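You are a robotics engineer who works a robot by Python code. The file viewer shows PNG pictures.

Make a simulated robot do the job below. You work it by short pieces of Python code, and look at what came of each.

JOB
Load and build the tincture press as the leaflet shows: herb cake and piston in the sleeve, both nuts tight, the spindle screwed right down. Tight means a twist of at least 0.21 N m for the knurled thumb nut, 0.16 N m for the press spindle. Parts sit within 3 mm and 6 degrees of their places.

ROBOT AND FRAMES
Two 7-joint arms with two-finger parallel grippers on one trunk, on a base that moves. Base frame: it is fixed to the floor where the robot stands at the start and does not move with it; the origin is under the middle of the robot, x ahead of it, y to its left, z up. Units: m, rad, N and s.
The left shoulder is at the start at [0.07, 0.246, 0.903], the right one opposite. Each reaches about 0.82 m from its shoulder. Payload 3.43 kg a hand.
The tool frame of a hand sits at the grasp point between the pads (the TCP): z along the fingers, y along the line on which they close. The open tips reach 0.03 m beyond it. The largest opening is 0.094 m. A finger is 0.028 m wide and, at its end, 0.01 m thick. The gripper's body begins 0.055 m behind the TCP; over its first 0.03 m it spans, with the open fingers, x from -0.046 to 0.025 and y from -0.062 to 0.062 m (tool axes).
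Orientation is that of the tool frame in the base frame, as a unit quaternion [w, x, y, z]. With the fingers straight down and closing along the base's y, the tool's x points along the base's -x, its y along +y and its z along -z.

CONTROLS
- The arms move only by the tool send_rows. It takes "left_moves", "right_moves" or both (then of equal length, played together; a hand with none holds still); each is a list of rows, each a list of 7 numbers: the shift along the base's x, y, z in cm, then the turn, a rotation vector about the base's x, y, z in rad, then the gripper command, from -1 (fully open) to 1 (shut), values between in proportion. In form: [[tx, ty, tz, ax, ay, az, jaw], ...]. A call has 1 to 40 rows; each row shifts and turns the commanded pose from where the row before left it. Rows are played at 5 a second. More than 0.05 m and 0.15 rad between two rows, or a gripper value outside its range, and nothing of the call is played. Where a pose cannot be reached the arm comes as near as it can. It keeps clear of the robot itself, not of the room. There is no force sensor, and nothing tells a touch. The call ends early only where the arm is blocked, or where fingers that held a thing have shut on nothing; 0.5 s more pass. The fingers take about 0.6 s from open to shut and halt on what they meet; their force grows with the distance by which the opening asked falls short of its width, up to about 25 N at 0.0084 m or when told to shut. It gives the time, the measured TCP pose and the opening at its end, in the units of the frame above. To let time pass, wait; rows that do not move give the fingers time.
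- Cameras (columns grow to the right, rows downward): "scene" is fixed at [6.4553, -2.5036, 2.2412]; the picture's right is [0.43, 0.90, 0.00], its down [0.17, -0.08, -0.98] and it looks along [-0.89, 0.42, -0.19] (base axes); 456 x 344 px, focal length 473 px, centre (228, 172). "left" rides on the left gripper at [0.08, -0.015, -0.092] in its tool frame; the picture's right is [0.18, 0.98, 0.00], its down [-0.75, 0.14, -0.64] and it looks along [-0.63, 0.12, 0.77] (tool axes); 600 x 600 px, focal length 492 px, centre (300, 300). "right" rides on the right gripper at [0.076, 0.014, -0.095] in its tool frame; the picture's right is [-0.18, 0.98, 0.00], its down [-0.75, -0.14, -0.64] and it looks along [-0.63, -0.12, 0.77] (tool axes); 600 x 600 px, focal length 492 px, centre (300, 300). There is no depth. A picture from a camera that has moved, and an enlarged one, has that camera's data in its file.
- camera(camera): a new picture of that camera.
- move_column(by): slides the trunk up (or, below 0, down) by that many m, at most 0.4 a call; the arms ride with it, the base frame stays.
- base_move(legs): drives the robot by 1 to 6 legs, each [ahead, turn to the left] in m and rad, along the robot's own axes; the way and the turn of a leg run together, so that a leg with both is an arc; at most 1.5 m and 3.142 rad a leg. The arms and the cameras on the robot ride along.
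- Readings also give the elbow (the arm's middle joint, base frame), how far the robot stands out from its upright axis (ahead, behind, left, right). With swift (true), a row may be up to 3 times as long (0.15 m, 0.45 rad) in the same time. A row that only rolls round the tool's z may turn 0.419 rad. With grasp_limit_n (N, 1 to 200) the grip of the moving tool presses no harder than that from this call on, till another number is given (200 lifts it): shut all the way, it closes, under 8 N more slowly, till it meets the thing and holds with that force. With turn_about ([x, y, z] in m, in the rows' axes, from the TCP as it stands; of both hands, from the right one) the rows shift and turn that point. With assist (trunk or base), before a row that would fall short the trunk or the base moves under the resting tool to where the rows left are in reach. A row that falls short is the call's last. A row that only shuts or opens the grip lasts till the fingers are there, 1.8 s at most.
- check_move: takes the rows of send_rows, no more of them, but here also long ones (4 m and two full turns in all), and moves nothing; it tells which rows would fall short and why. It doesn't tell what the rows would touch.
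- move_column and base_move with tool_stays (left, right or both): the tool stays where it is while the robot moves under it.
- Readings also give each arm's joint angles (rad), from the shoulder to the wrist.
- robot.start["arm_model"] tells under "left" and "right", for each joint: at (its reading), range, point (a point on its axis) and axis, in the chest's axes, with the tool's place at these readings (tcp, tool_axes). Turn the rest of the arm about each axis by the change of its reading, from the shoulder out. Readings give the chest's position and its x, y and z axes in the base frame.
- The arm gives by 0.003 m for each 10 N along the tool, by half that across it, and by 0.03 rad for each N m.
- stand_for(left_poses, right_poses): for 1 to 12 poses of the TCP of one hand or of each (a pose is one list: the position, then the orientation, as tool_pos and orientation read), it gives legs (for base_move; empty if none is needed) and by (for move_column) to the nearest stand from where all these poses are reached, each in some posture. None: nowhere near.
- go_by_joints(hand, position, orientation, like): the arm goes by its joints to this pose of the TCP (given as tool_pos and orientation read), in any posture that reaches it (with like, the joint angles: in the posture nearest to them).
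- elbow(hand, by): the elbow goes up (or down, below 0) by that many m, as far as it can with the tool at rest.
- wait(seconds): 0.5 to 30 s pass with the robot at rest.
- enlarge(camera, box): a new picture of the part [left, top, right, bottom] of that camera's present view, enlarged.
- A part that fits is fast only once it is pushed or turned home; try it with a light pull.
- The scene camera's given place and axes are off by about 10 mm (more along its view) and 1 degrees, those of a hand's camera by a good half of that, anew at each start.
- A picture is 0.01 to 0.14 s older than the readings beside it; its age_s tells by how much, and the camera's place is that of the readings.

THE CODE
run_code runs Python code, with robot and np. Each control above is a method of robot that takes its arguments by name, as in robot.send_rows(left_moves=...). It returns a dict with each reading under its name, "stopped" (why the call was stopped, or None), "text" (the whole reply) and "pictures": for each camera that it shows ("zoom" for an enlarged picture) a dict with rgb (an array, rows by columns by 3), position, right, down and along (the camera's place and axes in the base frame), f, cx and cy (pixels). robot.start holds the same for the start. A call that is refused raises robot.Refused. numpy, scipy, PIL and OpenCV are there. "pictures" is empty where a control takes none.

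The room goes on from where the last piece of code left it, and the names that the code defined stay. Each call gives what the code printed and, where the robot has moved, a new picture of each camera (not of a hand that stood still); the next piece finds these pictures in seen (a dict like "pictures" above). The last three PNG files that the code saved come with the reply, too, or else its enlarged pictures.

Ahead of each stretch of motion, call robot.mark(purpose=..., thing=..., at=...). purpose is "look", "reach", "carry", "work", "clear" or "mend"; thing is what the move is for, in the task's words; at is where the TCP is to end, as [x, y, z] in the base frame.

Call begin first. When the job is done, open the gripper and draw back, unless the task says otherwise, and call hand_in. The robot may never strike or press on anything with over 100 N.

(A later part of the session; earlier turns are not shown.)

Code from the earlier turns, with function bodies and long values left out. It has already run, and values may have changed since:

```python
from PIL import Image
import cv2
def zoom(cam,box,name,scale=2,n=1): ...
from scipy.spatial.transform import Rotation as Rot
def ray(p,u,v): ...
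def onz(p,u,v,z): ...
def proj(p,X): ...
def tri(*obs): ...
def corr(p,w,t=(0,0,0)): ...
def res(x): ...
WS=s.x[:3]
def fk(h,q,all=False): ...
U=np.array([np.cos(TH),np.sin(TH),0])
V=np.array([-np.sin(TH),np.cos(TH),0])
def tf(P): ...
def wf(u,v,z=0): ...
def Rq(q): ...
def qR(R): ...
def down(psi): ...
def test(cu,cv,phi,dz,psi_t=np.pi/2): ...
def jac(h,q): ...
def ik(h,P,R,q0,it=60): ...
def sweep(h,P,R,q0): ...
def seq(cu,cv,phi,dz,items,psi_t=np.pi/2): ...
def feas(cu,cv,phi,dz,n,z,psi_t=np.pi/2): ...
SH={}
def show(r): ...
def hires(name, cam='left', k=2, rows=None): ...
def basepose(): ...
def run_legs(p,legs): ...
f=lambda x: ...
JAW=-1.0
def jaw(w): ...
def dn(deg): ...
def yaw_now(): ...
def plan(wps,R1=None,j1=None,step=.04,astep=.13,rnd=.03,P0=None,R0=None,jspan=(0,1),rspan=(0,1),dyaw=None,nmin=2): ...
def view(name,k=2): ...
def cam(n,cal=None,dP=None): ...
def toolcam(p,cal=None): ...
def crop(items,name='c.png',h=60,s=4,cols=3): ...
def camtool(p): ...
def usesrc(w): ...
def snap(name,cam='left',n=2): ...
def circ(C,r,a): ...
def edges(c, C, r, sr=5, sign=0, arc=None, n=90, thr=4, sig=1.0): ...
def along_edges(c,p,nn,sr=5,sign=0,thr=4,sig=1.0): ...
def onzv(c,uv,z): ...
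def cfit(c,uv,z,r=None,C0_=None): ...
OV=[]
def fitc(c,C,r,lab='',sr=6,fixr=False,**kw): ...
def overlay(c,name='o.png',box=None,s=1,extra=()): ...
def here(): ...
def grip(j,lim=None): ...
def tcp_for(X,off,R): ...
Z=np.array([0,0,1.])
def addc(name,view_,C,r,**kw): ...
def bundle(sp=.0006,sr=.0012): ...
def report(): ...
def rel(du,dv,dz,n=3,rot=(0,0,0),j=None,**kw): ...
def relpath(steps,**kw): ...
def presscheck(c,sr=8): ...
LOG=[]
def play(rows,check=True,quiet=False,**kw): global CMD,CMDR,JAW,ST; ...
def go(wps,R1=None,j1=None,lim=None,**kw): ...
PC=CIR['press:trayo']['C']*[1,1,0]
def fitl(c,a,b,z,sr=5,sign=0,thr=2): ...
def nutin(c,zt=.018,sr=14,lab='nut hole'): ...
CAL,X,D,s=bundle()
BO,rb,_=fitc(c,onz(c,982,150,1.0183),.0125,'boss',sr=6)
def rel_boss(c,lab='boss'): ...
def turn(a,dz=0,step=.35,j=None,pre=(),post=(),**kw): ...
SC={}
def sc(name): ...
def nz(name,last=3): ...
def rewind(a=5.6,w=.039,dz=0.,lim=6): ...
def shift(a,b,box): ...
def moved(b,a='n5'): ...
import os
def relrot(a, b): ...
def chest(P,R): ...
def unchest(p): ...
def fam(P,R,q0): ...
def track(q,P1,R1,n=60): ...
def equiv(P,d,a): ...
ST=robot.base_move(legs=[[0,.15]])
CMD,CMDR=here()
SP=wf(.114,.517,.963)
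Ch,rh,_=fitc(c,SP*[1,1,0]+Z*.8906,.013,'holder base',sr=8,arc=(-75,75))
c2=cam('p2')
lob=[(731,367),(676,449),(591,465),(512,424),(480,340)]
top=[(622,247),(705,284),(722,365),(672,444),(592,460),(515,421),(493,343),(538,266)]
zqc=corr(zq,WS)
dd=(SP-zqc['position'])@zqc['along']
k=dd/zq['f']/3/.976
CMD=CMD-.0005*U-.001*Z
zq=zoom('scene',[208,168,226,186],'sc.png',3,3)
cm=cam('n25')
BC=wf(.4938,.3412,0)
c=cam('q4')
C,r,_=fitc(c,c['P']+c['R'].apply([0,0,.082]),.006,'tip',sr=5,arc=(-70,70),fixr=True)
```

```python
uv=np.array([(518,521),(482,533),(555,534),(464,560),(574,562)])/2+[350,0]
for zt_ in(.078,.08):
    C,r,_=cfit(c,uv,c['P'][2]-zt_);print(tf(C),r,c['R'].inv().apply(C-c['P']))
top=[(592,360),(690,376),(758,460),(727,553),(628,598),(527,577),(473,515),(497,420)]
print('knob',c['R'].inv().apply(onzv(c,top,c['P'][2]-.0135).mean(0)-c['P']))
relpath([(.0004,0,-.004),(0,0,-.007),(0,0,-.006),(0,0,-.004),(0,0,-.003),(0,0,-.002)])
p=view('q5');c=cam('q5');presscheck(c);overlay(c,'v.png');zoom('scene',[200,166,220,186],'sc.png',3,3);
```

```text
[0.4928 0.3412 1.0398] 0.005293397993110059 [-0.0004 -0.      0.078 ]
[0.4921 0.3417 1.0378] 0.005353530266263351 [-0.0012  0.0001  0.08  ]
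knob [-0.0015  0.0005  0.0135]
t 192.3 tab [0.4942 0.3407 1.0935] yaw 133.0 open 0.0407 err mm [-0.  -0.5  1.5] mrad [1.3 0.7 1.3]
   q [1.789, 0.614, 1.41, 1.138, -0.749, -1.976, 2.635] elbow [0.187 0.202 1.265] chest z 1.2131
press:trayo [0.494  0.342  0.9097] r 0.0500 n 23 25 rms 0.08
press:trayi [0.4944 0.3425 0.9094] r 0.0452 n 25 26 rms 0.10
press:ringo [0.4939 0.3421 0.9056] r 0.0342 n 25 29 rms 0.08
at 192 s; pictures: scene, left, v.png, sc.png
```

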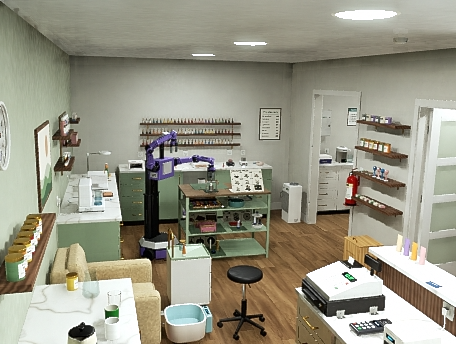

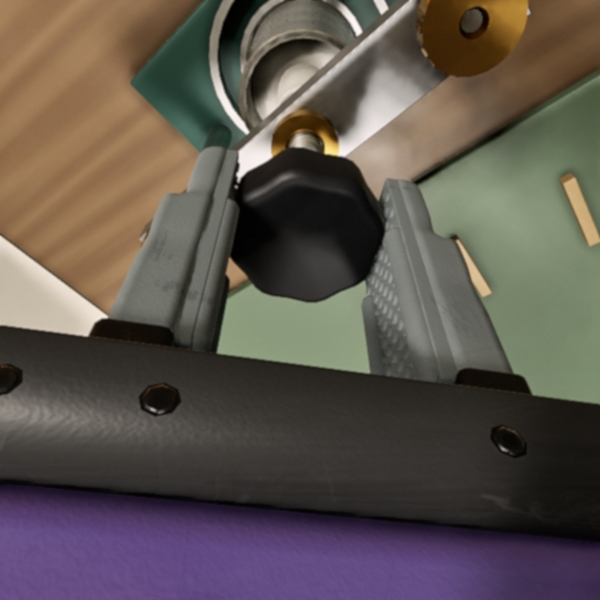

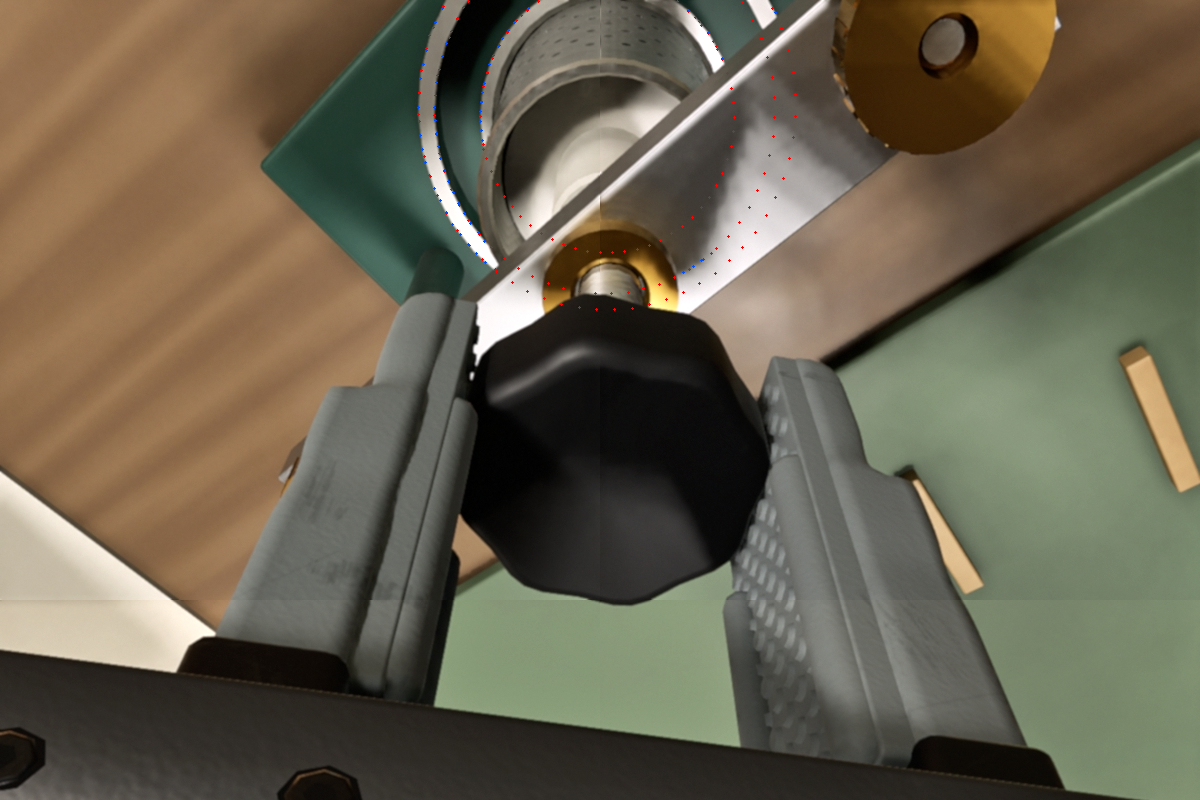

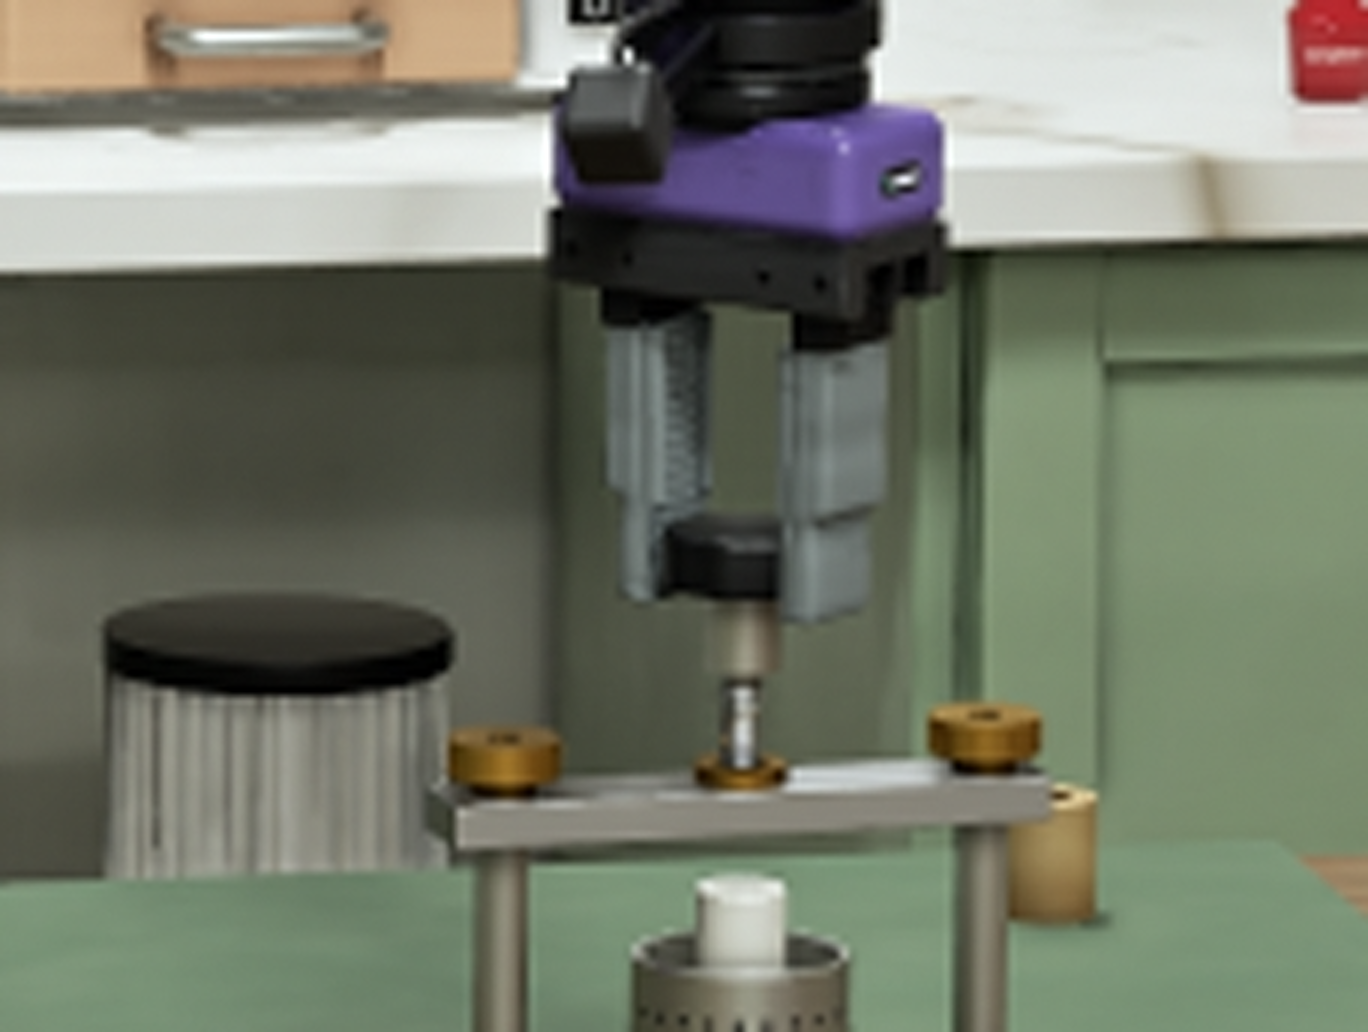

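```python
def sc2(name):SC[name]=zoom('scene',[200,166,220,186],'sc.png',3,3)
sc2('q5')
for i in range(5):
    relpath([(0,0,-.0025),(0,0,-.002)])
    if LOG[-1][1][2]>2.2:break
sc2('q6');p=view('q6')
```

```text
t 193.1 tab [0.4938 0.3409 1.0923] yaw 133.2 open 0.0407 err mm [-0.4 -0.3  4.8] mrad [ 5.5 -4.1  2.8]
   q [1.789, 0.614, 1.408, 1.14, -0.754, -1.967, 2.632] elbow [0.187 0.203 1.262] chest z 1.2123
at 193 s; pictures: scene, sc.png, v.png
```

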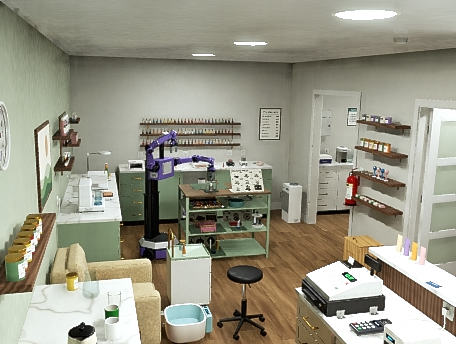

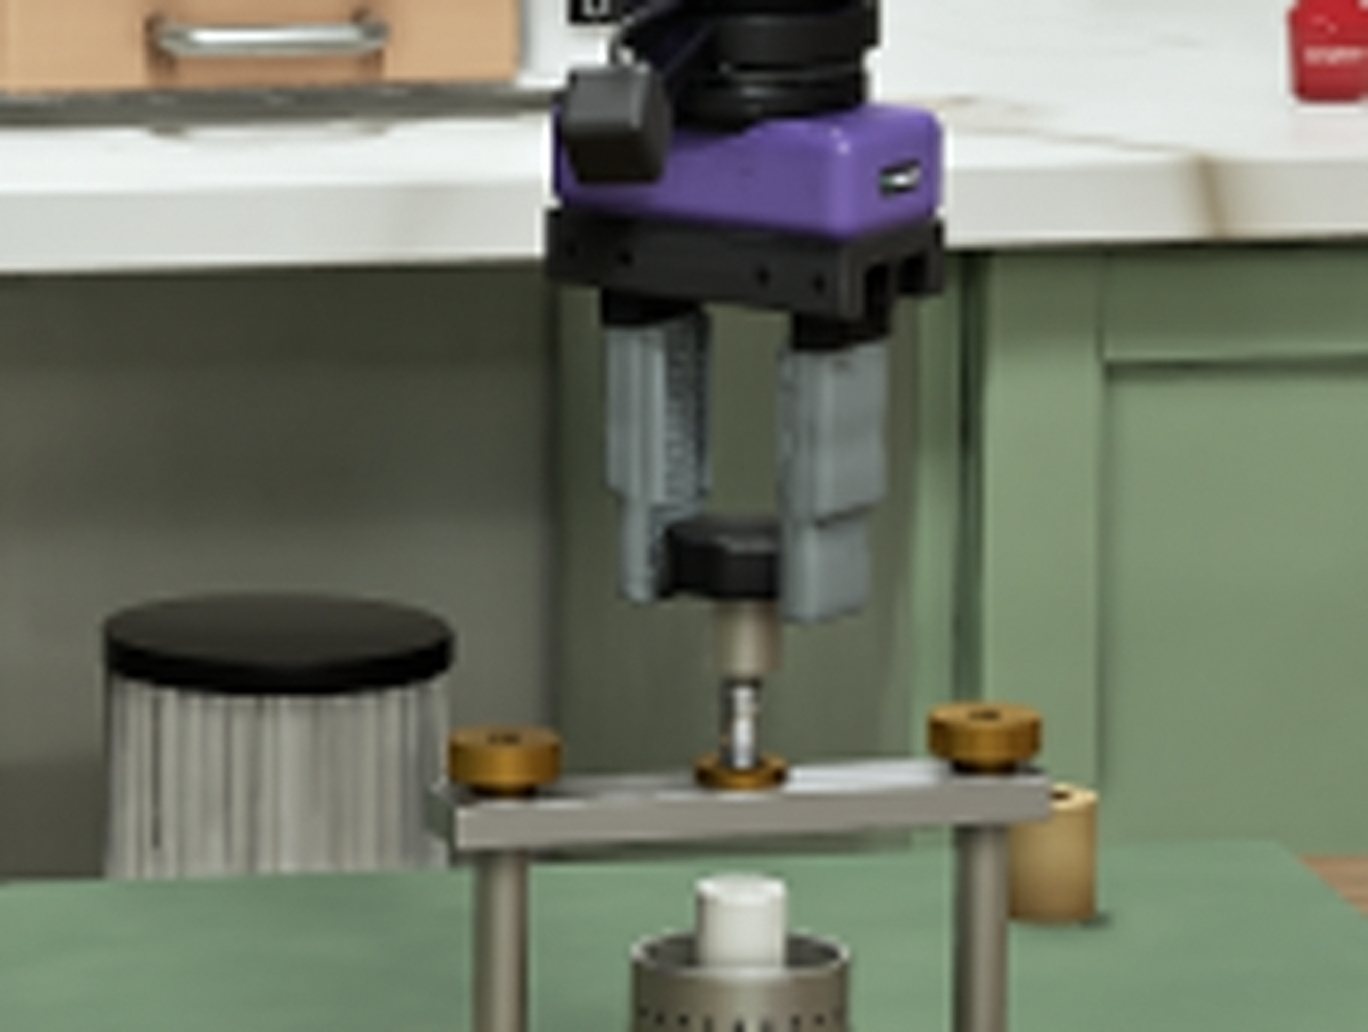

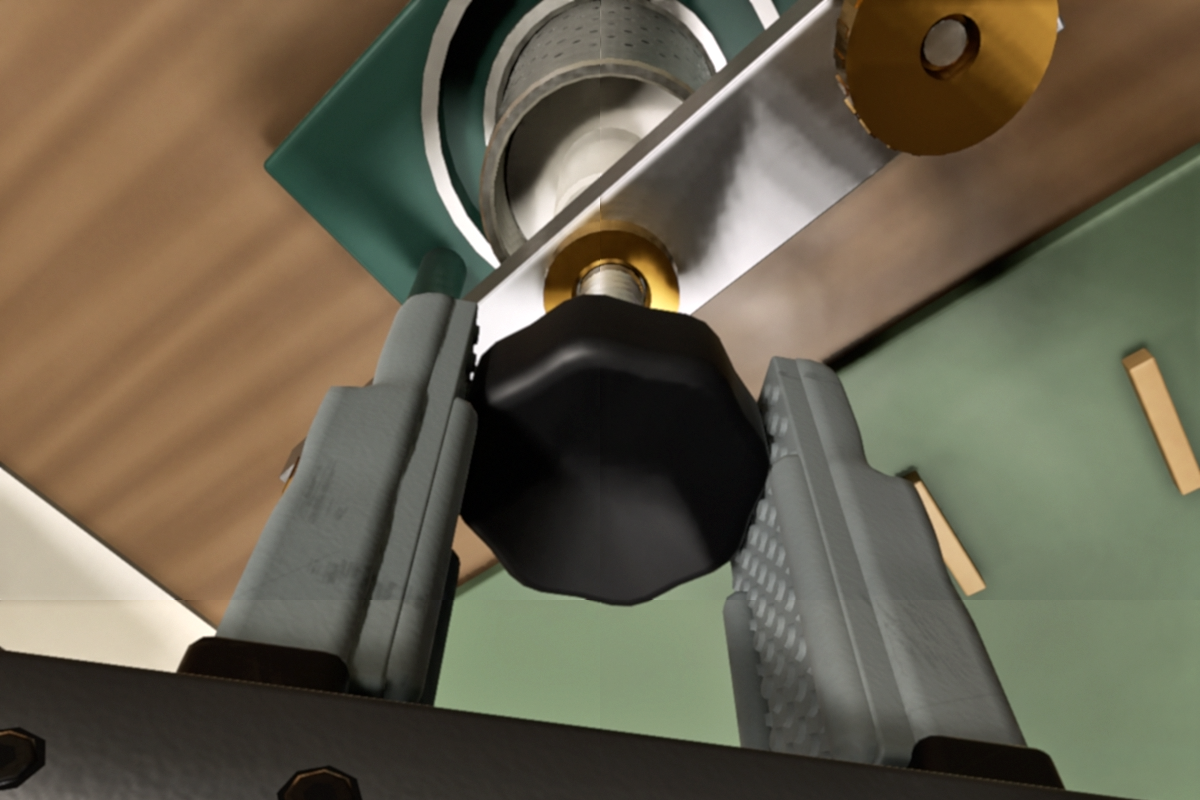

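```python
robot.mark(purpose='work',thing='press spindle',at=(BC+Z*1.068).tolist())
def turn2(a,dz,off,step=.35,**kw):
    n=int(np.ceil(abs(a)/step));o=CMDR.apply(off)*[1,1,0];rows=[]
    for i in range(n):
        o2=Rot.from_rotvec([0,0,a/n]).apply(o);d=(o-o2+Z*dz/n)*100;o=o2;rows.append([*map(float,d),0,0,a/n,JAW])
    return play(rows,**kw)
turn2(-2.8,0,[-.001,.0002,0],step=.28)
sc2('q7');p=view('q7');print(shift('q6','q7',[715,640,770,715]))
```

```text
t 195.5 tab [0.4937 0.3402 1.0912] yaw -27.1 open 0.0407 err mm [ 1.3 -1.9  3.7] mrad [-2.1 -2.4  6.5]
   q [1.492, 0.597, 1.922, 1.141, -0.925, -2.29, 0.023] elbow [0.196 0.207 1.202] chest z 1.214
[-0.02  2.39]
at 196 s; pictures: scene, left, sc.png, v.png
```

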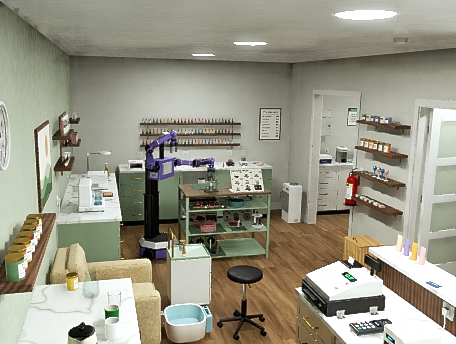

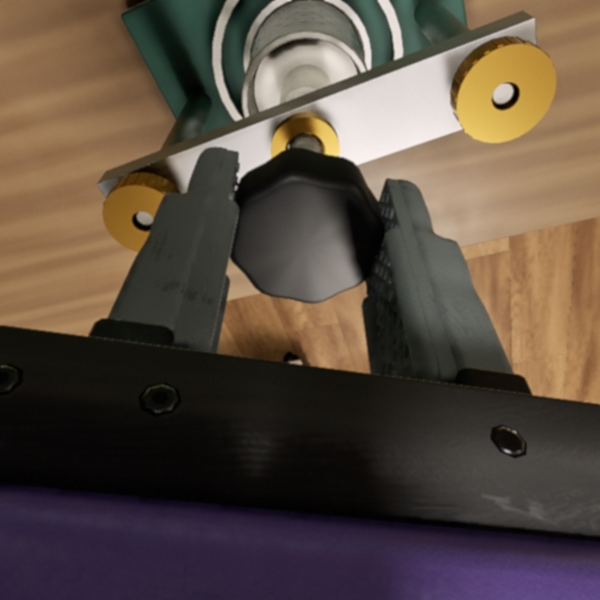

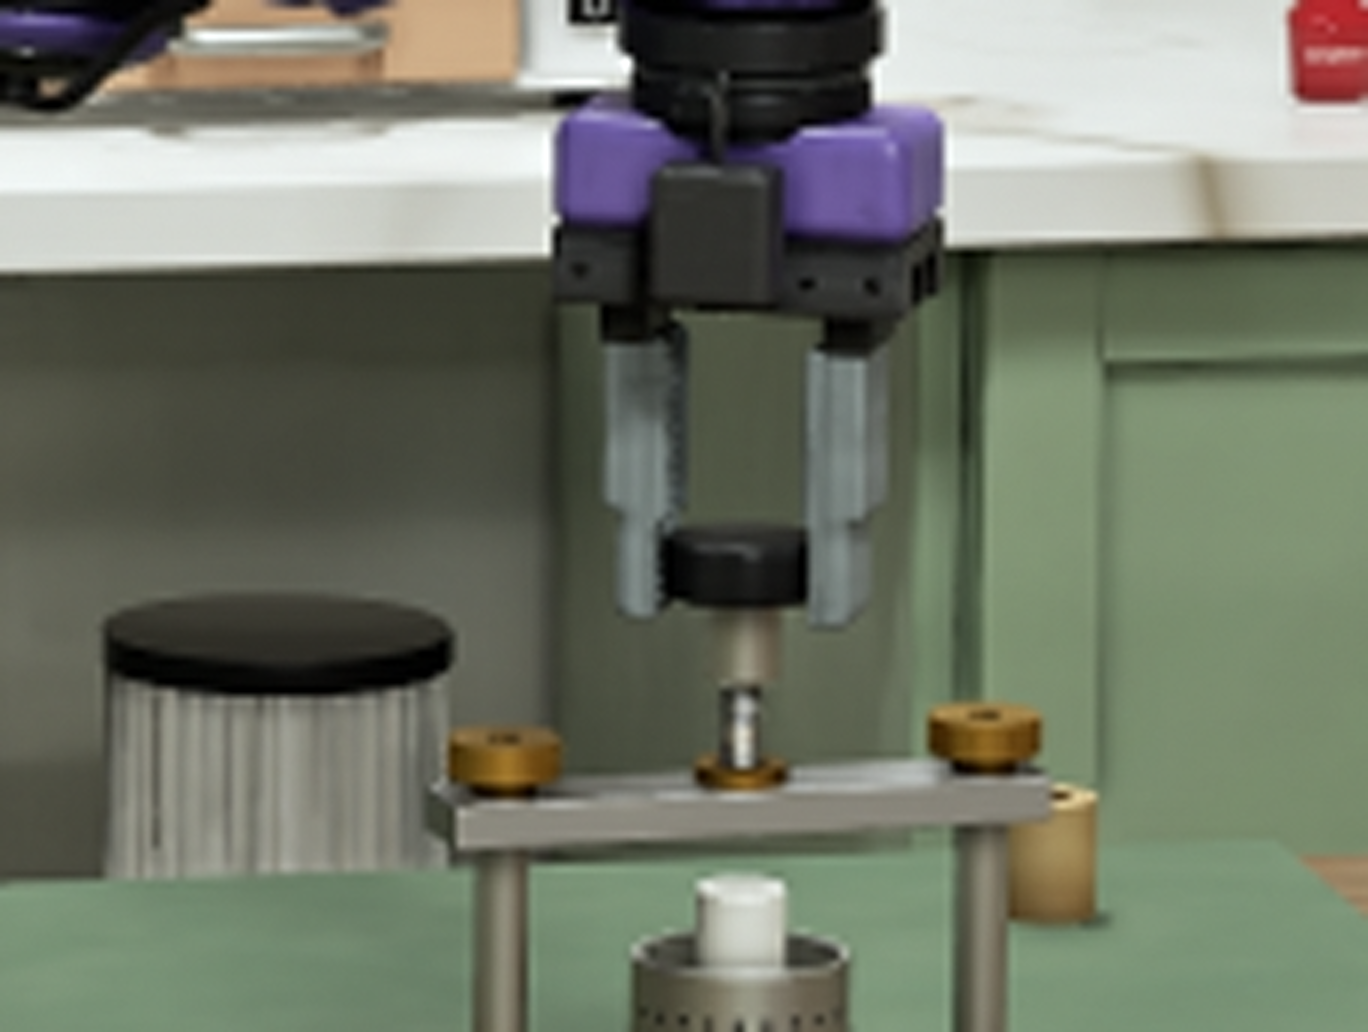

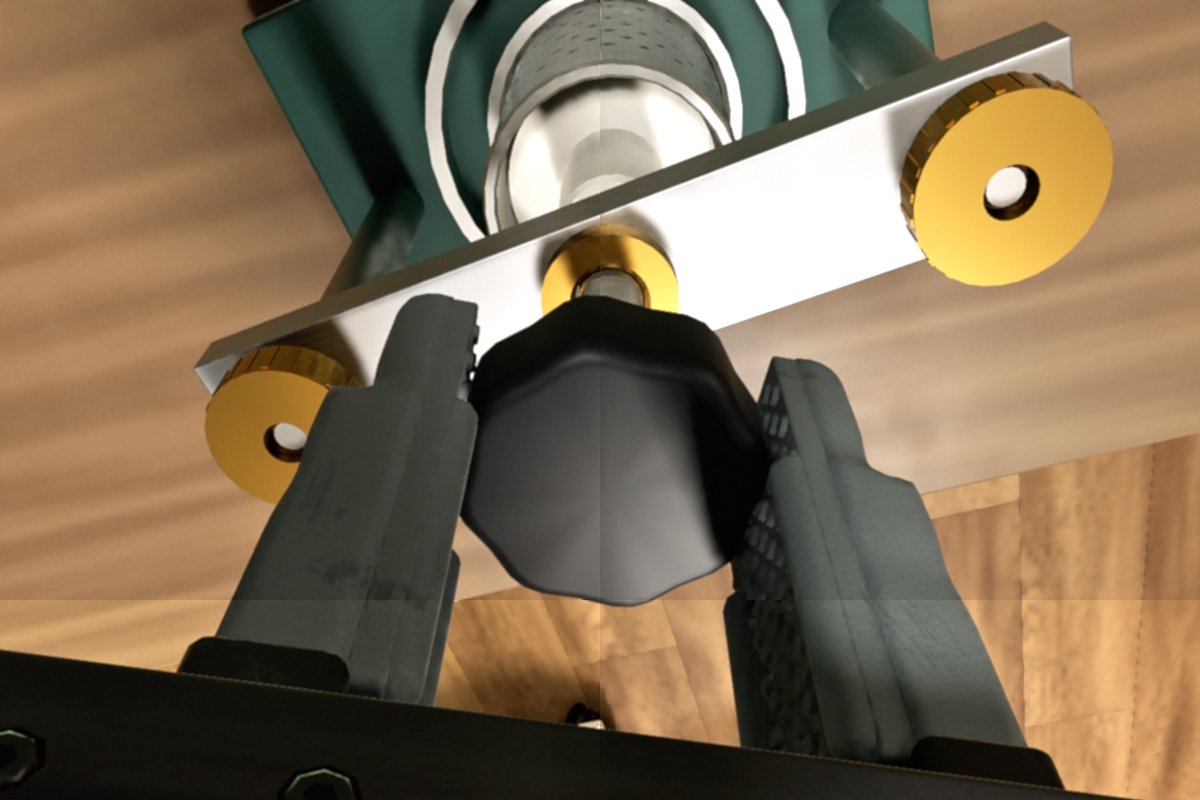

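```python
def turn3(a,target,step=.4,**kw):
    n=int(np.ceil(abs(a)/step));d=(target-CMD)*100/n
    return play([[*map(float,d),0,0,a/n,JAW] for i in range(n)],**kw)
AX=wf(.4941,.3410,0)
turn3(-3.0,AX+Z*CMD[2],step=.34)
sc2('q8');print(shift('q6','q8',[715,640,770,715]))
def collar(name):
    g=SC[name]['rgb'].astype(float).mean(2)[:,243:252].mean(1);y=np.arange(190,240);d=np.gradient(g)[y];i=d.argmax();w=d[i-2:i+3].clip(0);return round(((y[i-2:i+3]*w).sum()/w.sum())*3/3.66,2)
print([(k,collar(k)) for k in('q5','q6','q7','q8')])
```

```text
t 197.8 tab [0.4943 0.3409 1.089 ] yaw 161.1 open 0.0407 err mm [ 0.2 -0.1  1.5] mrad [-1.2 -2.   5.4]
   q [1.365, 0.543, 2.155, 1.141, -0.986, -2.47, -2.88] elbow [0.204 0.201 1.176] chest z 1.2136
[-0.18  4.65]
[('q5', np.float64(187.67)), ('q6', np.float64(187.68)), ('q7', np.float64(190.49)), ('q8', np.float64(192.23))]
at 198 s; pictures: scene, left, sc.png
```

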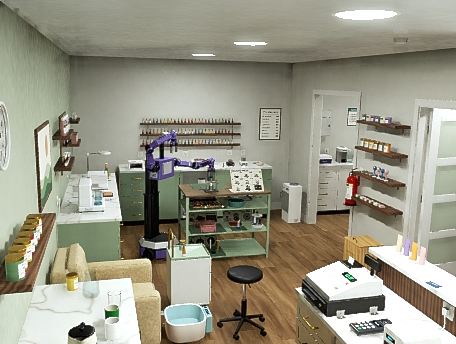

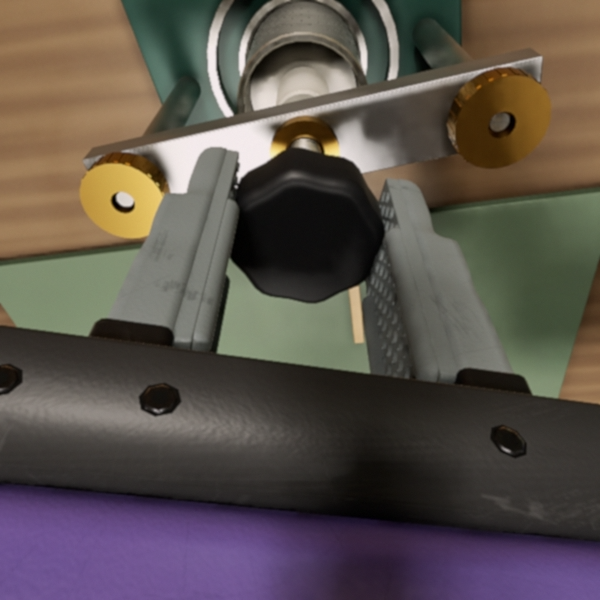

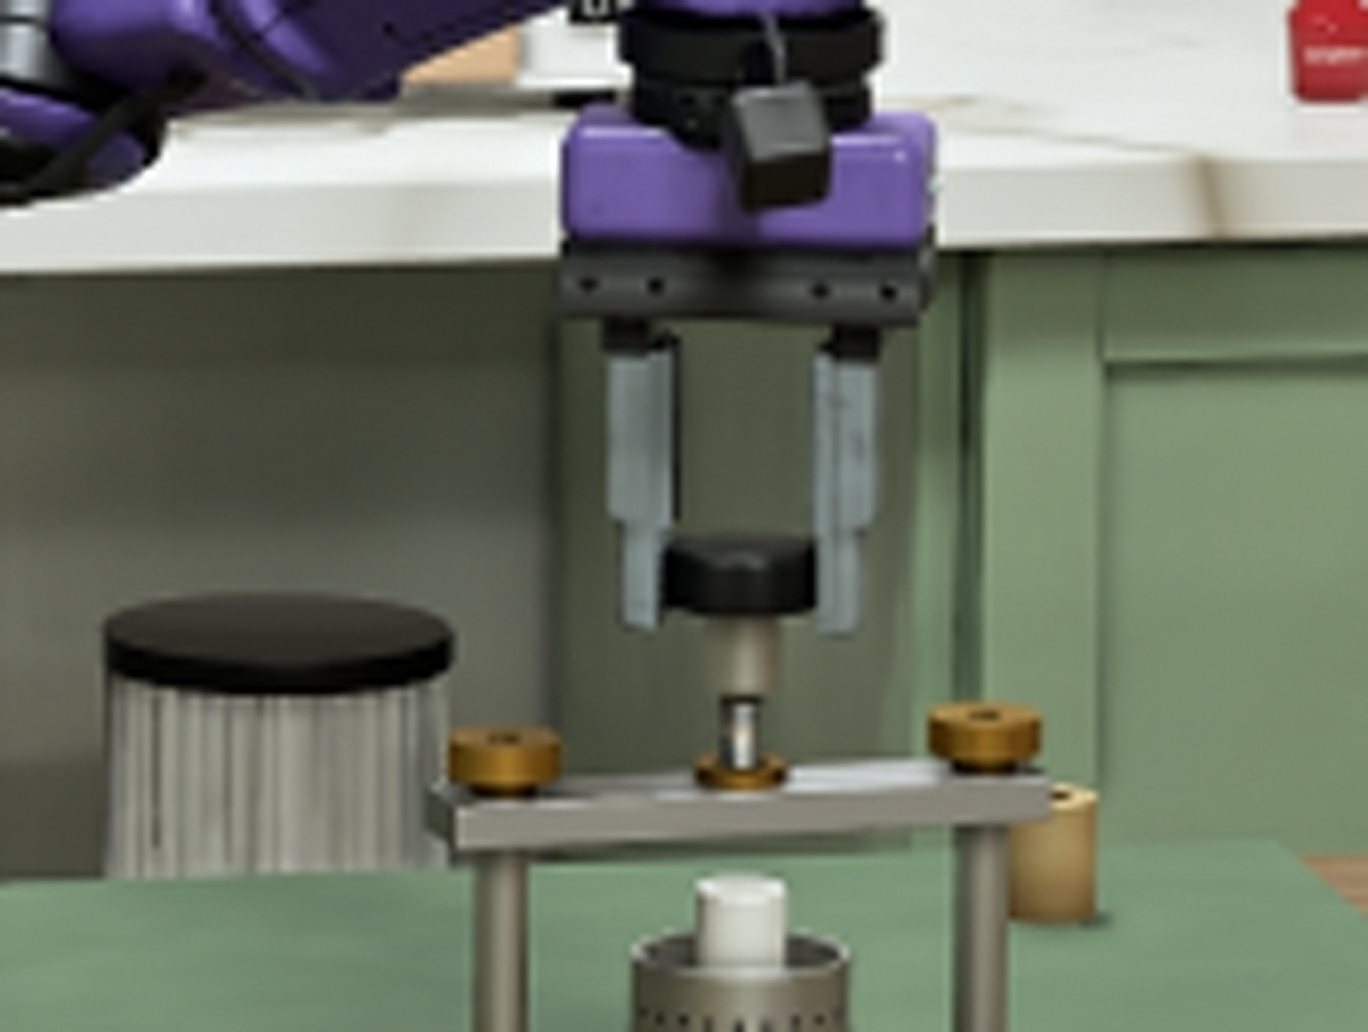

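```python
for i in range(2):
    rewind(5.8,w=.054,dz=.0015 if i==0 else 0,lim=200)
    assert .038<ST['left_opening']<.046
    turn(-5.8,-.0038,step=.41);sc2('q%d'%(9+i));print(collar('q%d'%(9+i)))
```

```text
t 202.8 tab [0.494  0.34   1.0885] yaw 133.0 open 0.0406 err mm [-0.1 -1.  -0.5] mrad [2.  2.8 0.4]
   q [1.991, 0.55, 1.026, 1.143, -0.579, -1.749, 2.48] elbow [0.194 0.191 1.308] chest z 1.2137
t 206.4 tab [0.4941 0.3405 1.0851] yaw 160.7 open 0.0406 err mm [ 0.  -0.5 -0.1] mrad [ 0.9 -2.1  1.6]
   q [1.368, 0.55, 2.131, 1.145, -0.995, -2.436, -2.902] elbow [0.204 0.202 1.177] chest z 1.2137
code80:9: RuntimeWarning: invalid value encountered in scalar divide
  g=SC[name]['rgb'].astype(float).mean(2)[:,243:252].mean(1);y=np.arange(190,240);d=np.gradient(g)[y];i=d.argmax();w=d[i-2:i+3].clip(0);return round(((y[i-2:i+3]*w).sum()/w.sum())*3/3.66,2)
nan
t 211.3 tab [0.4944 0.3402 1.0847] yaw 132.9 open 0.0403 err mm [ 0.3 -0.8 -0.5] mrad [-1.9  3.2 -1.3]
   q [1.979, 0.553, 1.037, 1.143, -0.588, -1.747, 2.48] elbow [0.194 0.19  1.304] chest z 1.2124
t 214.9 tab [0.4944 0.3409 1.0795] yaw 160.7 open 0.0403 err mm [ 0.3 -0.1 -1.9] mrad [-1.6  2.6  0.4]
   q [1.367, 0.552, 2.115, 1.143, -1.002, -2.416, -2.916] elbow [0.205 0.201 1.175] chest z 1.2137
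178.66
at 215 s; pictures: scene, left, sc.png
```

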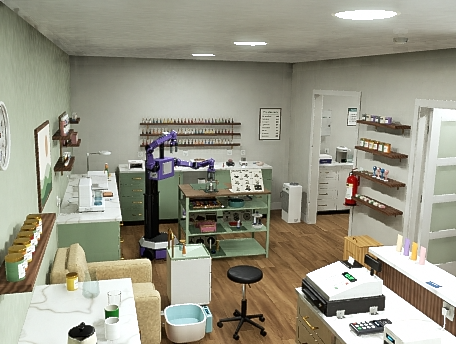

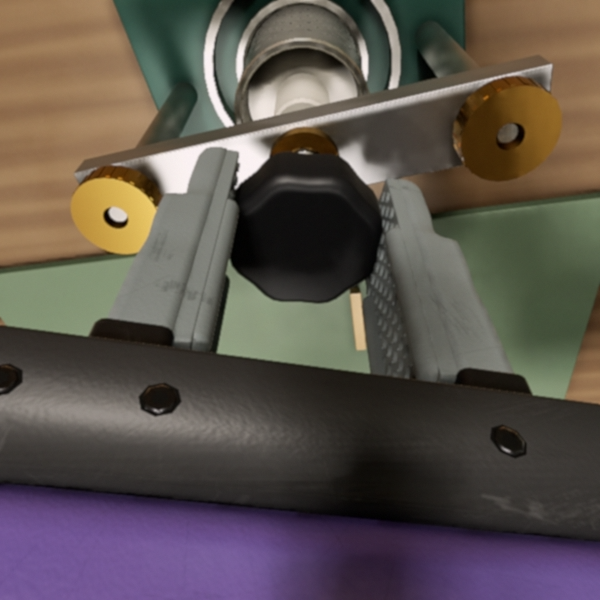

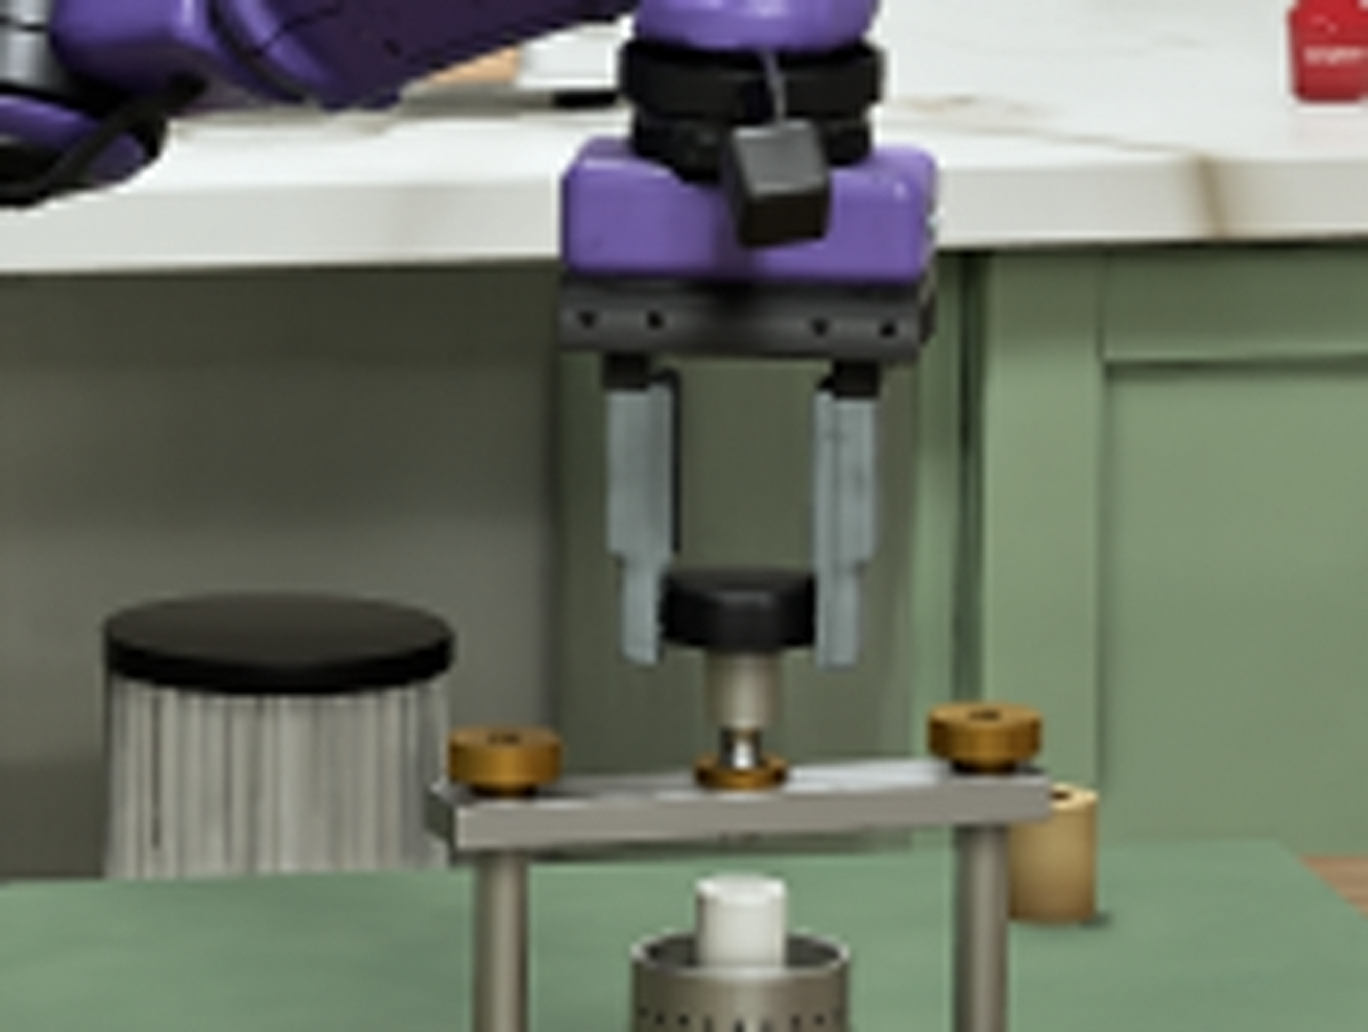

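```python
for i in range(2):
    rewind(5.95 if i==0 else 5.8,w=.054,dz=-.0012 if i==0 else 0,lim=200)
    assert .038<ST['left_opening']<.046
    hires('q%da'%(11+i))
    turn(-5.8,-.0046,step=.41);sc2('q%d'%(11+i));view('q%d'%(11+i))
```

```text
t 220.0 tab [0.4938 0.3406 1.0789] yaw 141.7 open 0.0406 err mm [-0.3 -0.4 -1.3] mrad [-2.7  0.2  1.8]
   q [1.967, 0.56, 1.042, 1.148, -0.604, -1.733, 2.627] elbow [0.193 0.193 1.3  ] chest z 1.2136
t 223.6 tab [0.4936 0.3402 1.0739] yaw 169.4 open 0.0406 err mm [-0.5 -0.8 -1.7] mrad [-1.6 -1.7  1.5]
   q [1.37, 0.562, 2.091, 1.15, -1.011, -2.379, -2.787] elbow [0.199 0.205 1.175] chest z 1.2132
t 228.9 tab [0.4935 0.3406 1.0734] yaw 141.7 open 0.0406 err mm [-0.6 -0.4 -2.2] mrad [-1.8  5.   2.1]
   q [1.951, 0.56, 1.052, 1.148, -0.618, -1.731, 2.632] elbow [0.192 0.192 1.296] chest z 1.2149
t 232.9 tab [0.4938 0.34   1.0685] yaw 169.6 open 0.0406 err mm [-0.3 -1.  -2.5] mrad [-2.   3.1  5.1]
   q [1.368, 0.567, 2.073, 1.155, -1.016, -2.356, -2.796] elbow [0.201 0.201 1.176] chest z 1.2145
at 233 s; pictures: scene, left, sc.png, v.png
```

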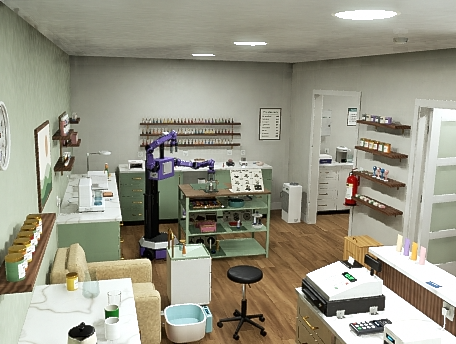

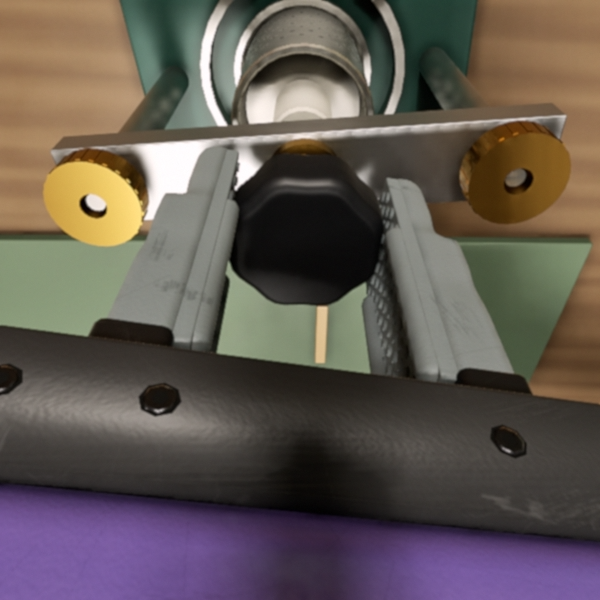

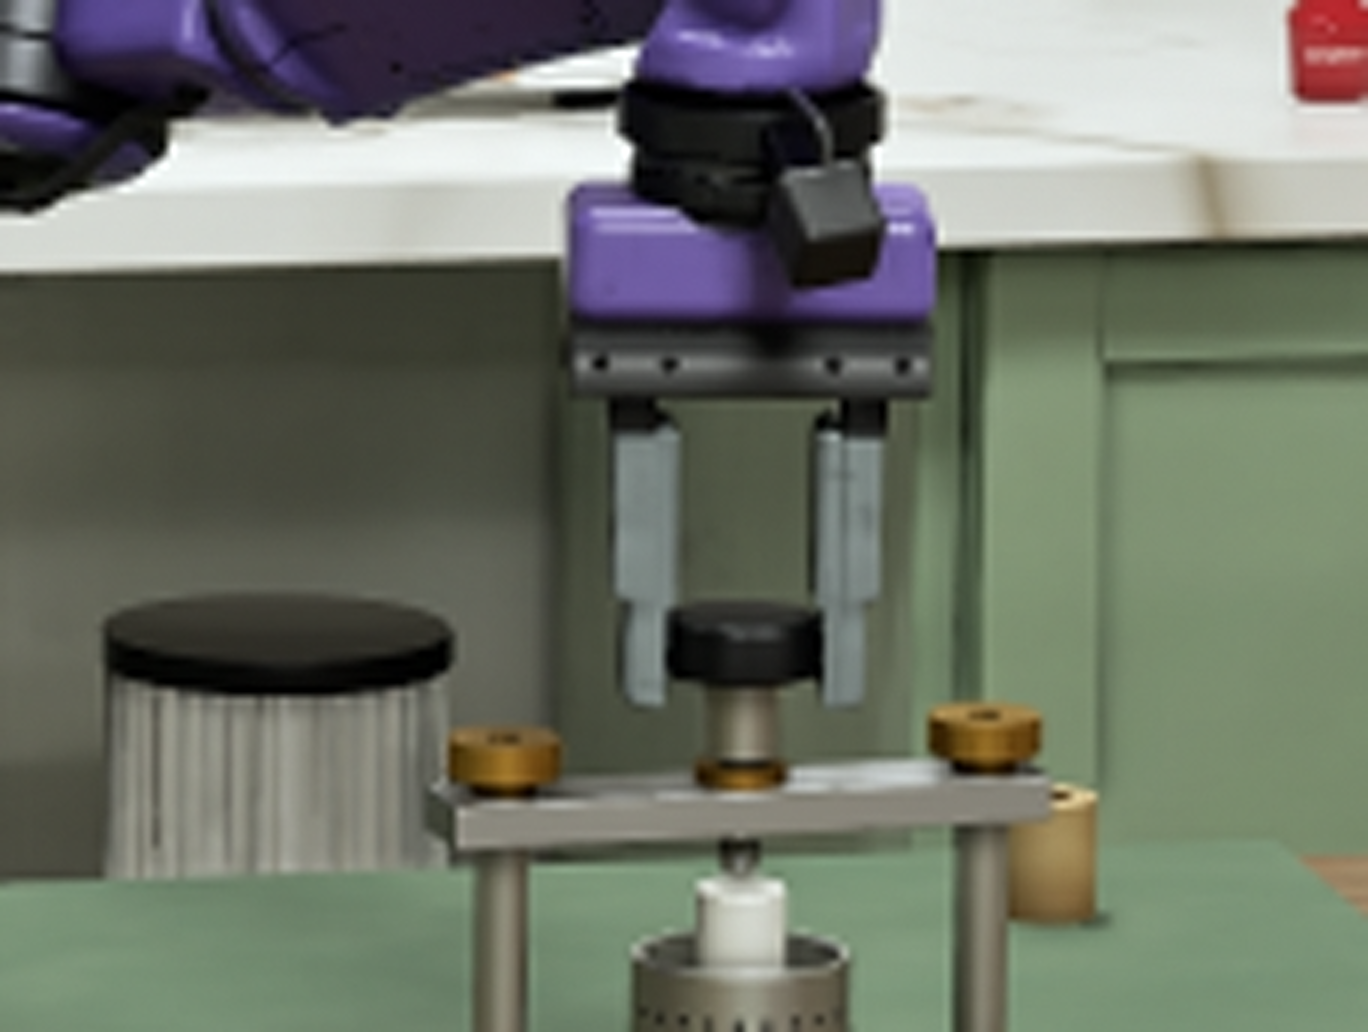

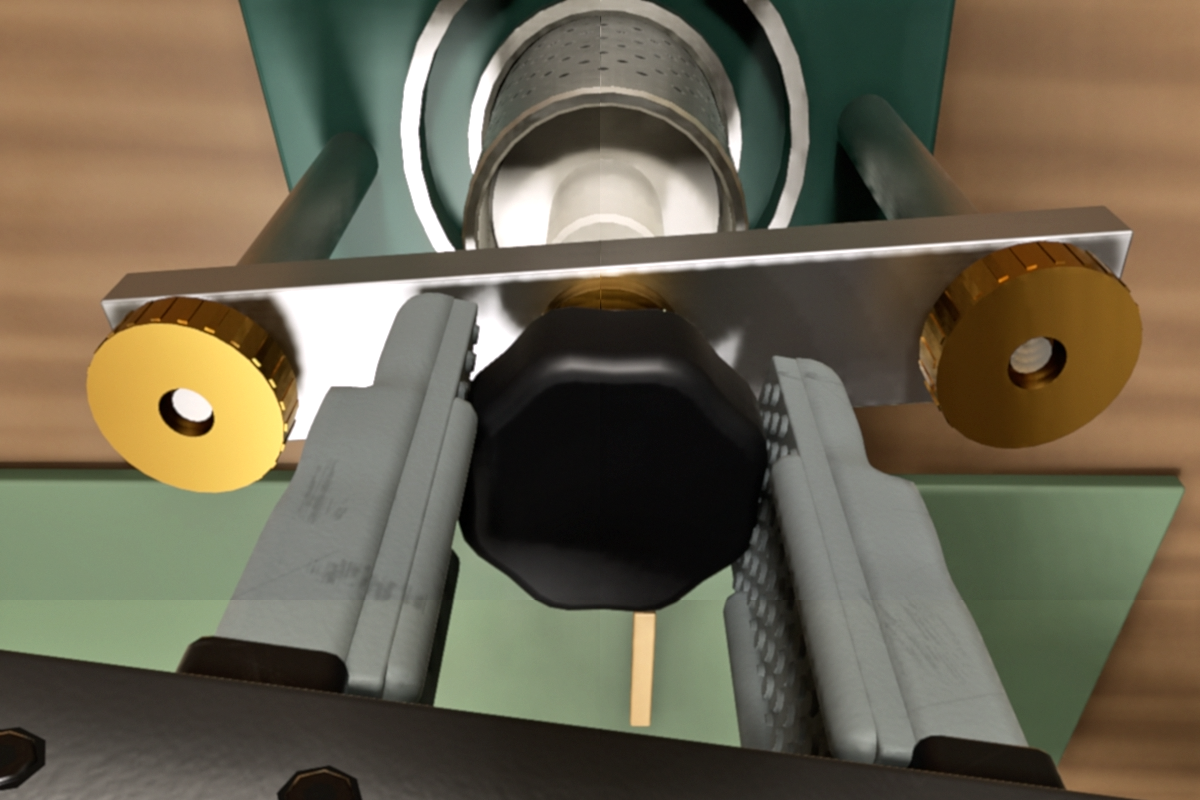

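```python
def kz(names):
    ims=[]
    for k in names:
        im=SH[k]['rgb'][230:650,410:830].astype(float);im=(255*(im/255)**.5).astype(np.uint8).copy();cv2.putText(im,k,(4,20),0,.7,(255,0,255),2);ims.append(im)
    Image.fromarray(np.hstack(ims)).save('kz.png')
rewind(5.6,w=.054,dz=0,lim=18);hires('q13')
turn(-2.0,-.0016,step=.4);hires('q14');sc('q14');moved('q14')
turn(-.5,-.0003,step=.13);hires('q15');sc('q15')
if moved('q15')<2:
    turn(-.5,-.0002,step=.13);hires('q16');sc('q16');moved('q16')
kz([k for k in('q13','q14','q15','q16') if k in SH])
```

```text
t 237.5 tab [0.4942 0.3398 1.0705] yaw 130.3 open 0.0407 err mm [ 0.1 -1.2 -0.5] mrad [-2.4  3.1  2.8]
   q [1.934, 0.571, 1.079, 1.155, -0.639, -1.737, 2.442] elbow [0.193 0.196 1.291] chest z 1.2143
t 239.1 tab [0.4931 0.3402 1.0676] yaw 15.6 open 0.0406 err mm [-1.  -0.8 -1.8] mrad [2.9 3.5 0.1]
   q [1.719, 0.632, 1.457, 1.166, -0.822, -1.948, 0.585] elbow [0.188 0.202 1.246] chest z 1.2142
press shift mm [array([-0.1 , -0.31]), array([-0.1 , -0.08]), array([-0.14, -0.01]), array([-0.15,  0.13])]
t 240.4 tab [0.4936 0.34   1.0672] yaw -12.3 open 0.0407 err mm [-0.5 -1.  -1.9] mrad [ 1.7  3.5 12.9]
   q [1.672, 0.628, 1.534, 1.157, -0.848, -1.995, 0.122] elbow [0.19  0.205 1.239] chest z 1.2145
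press shift mm [array([-0.13, -0.33]), array([-0.02, -0.04]), array([-0.13,  0.  ]), array([-0.15,  0.13])]
t 241.7 tab [0.4936 0.3409 1.0675] yaw -41.4 open 0.0411 err mm [-0.5 -0.1 -1.4] mrad [6.1 1.  5.6]
   q [1.628, 0.632, 1.613, 1.166, -0.881, -2.039, -0.356] elbow [0.185 0.205 1.228] chest z 1.2124
press shift mm [array([-0.13, -0.24]), array([-0.06, -0.08]), array([-0.13, -0.01]), array([-0.11,  0.14])]
at 242 s; pictures: scene, left, sc.png, kz.png
```

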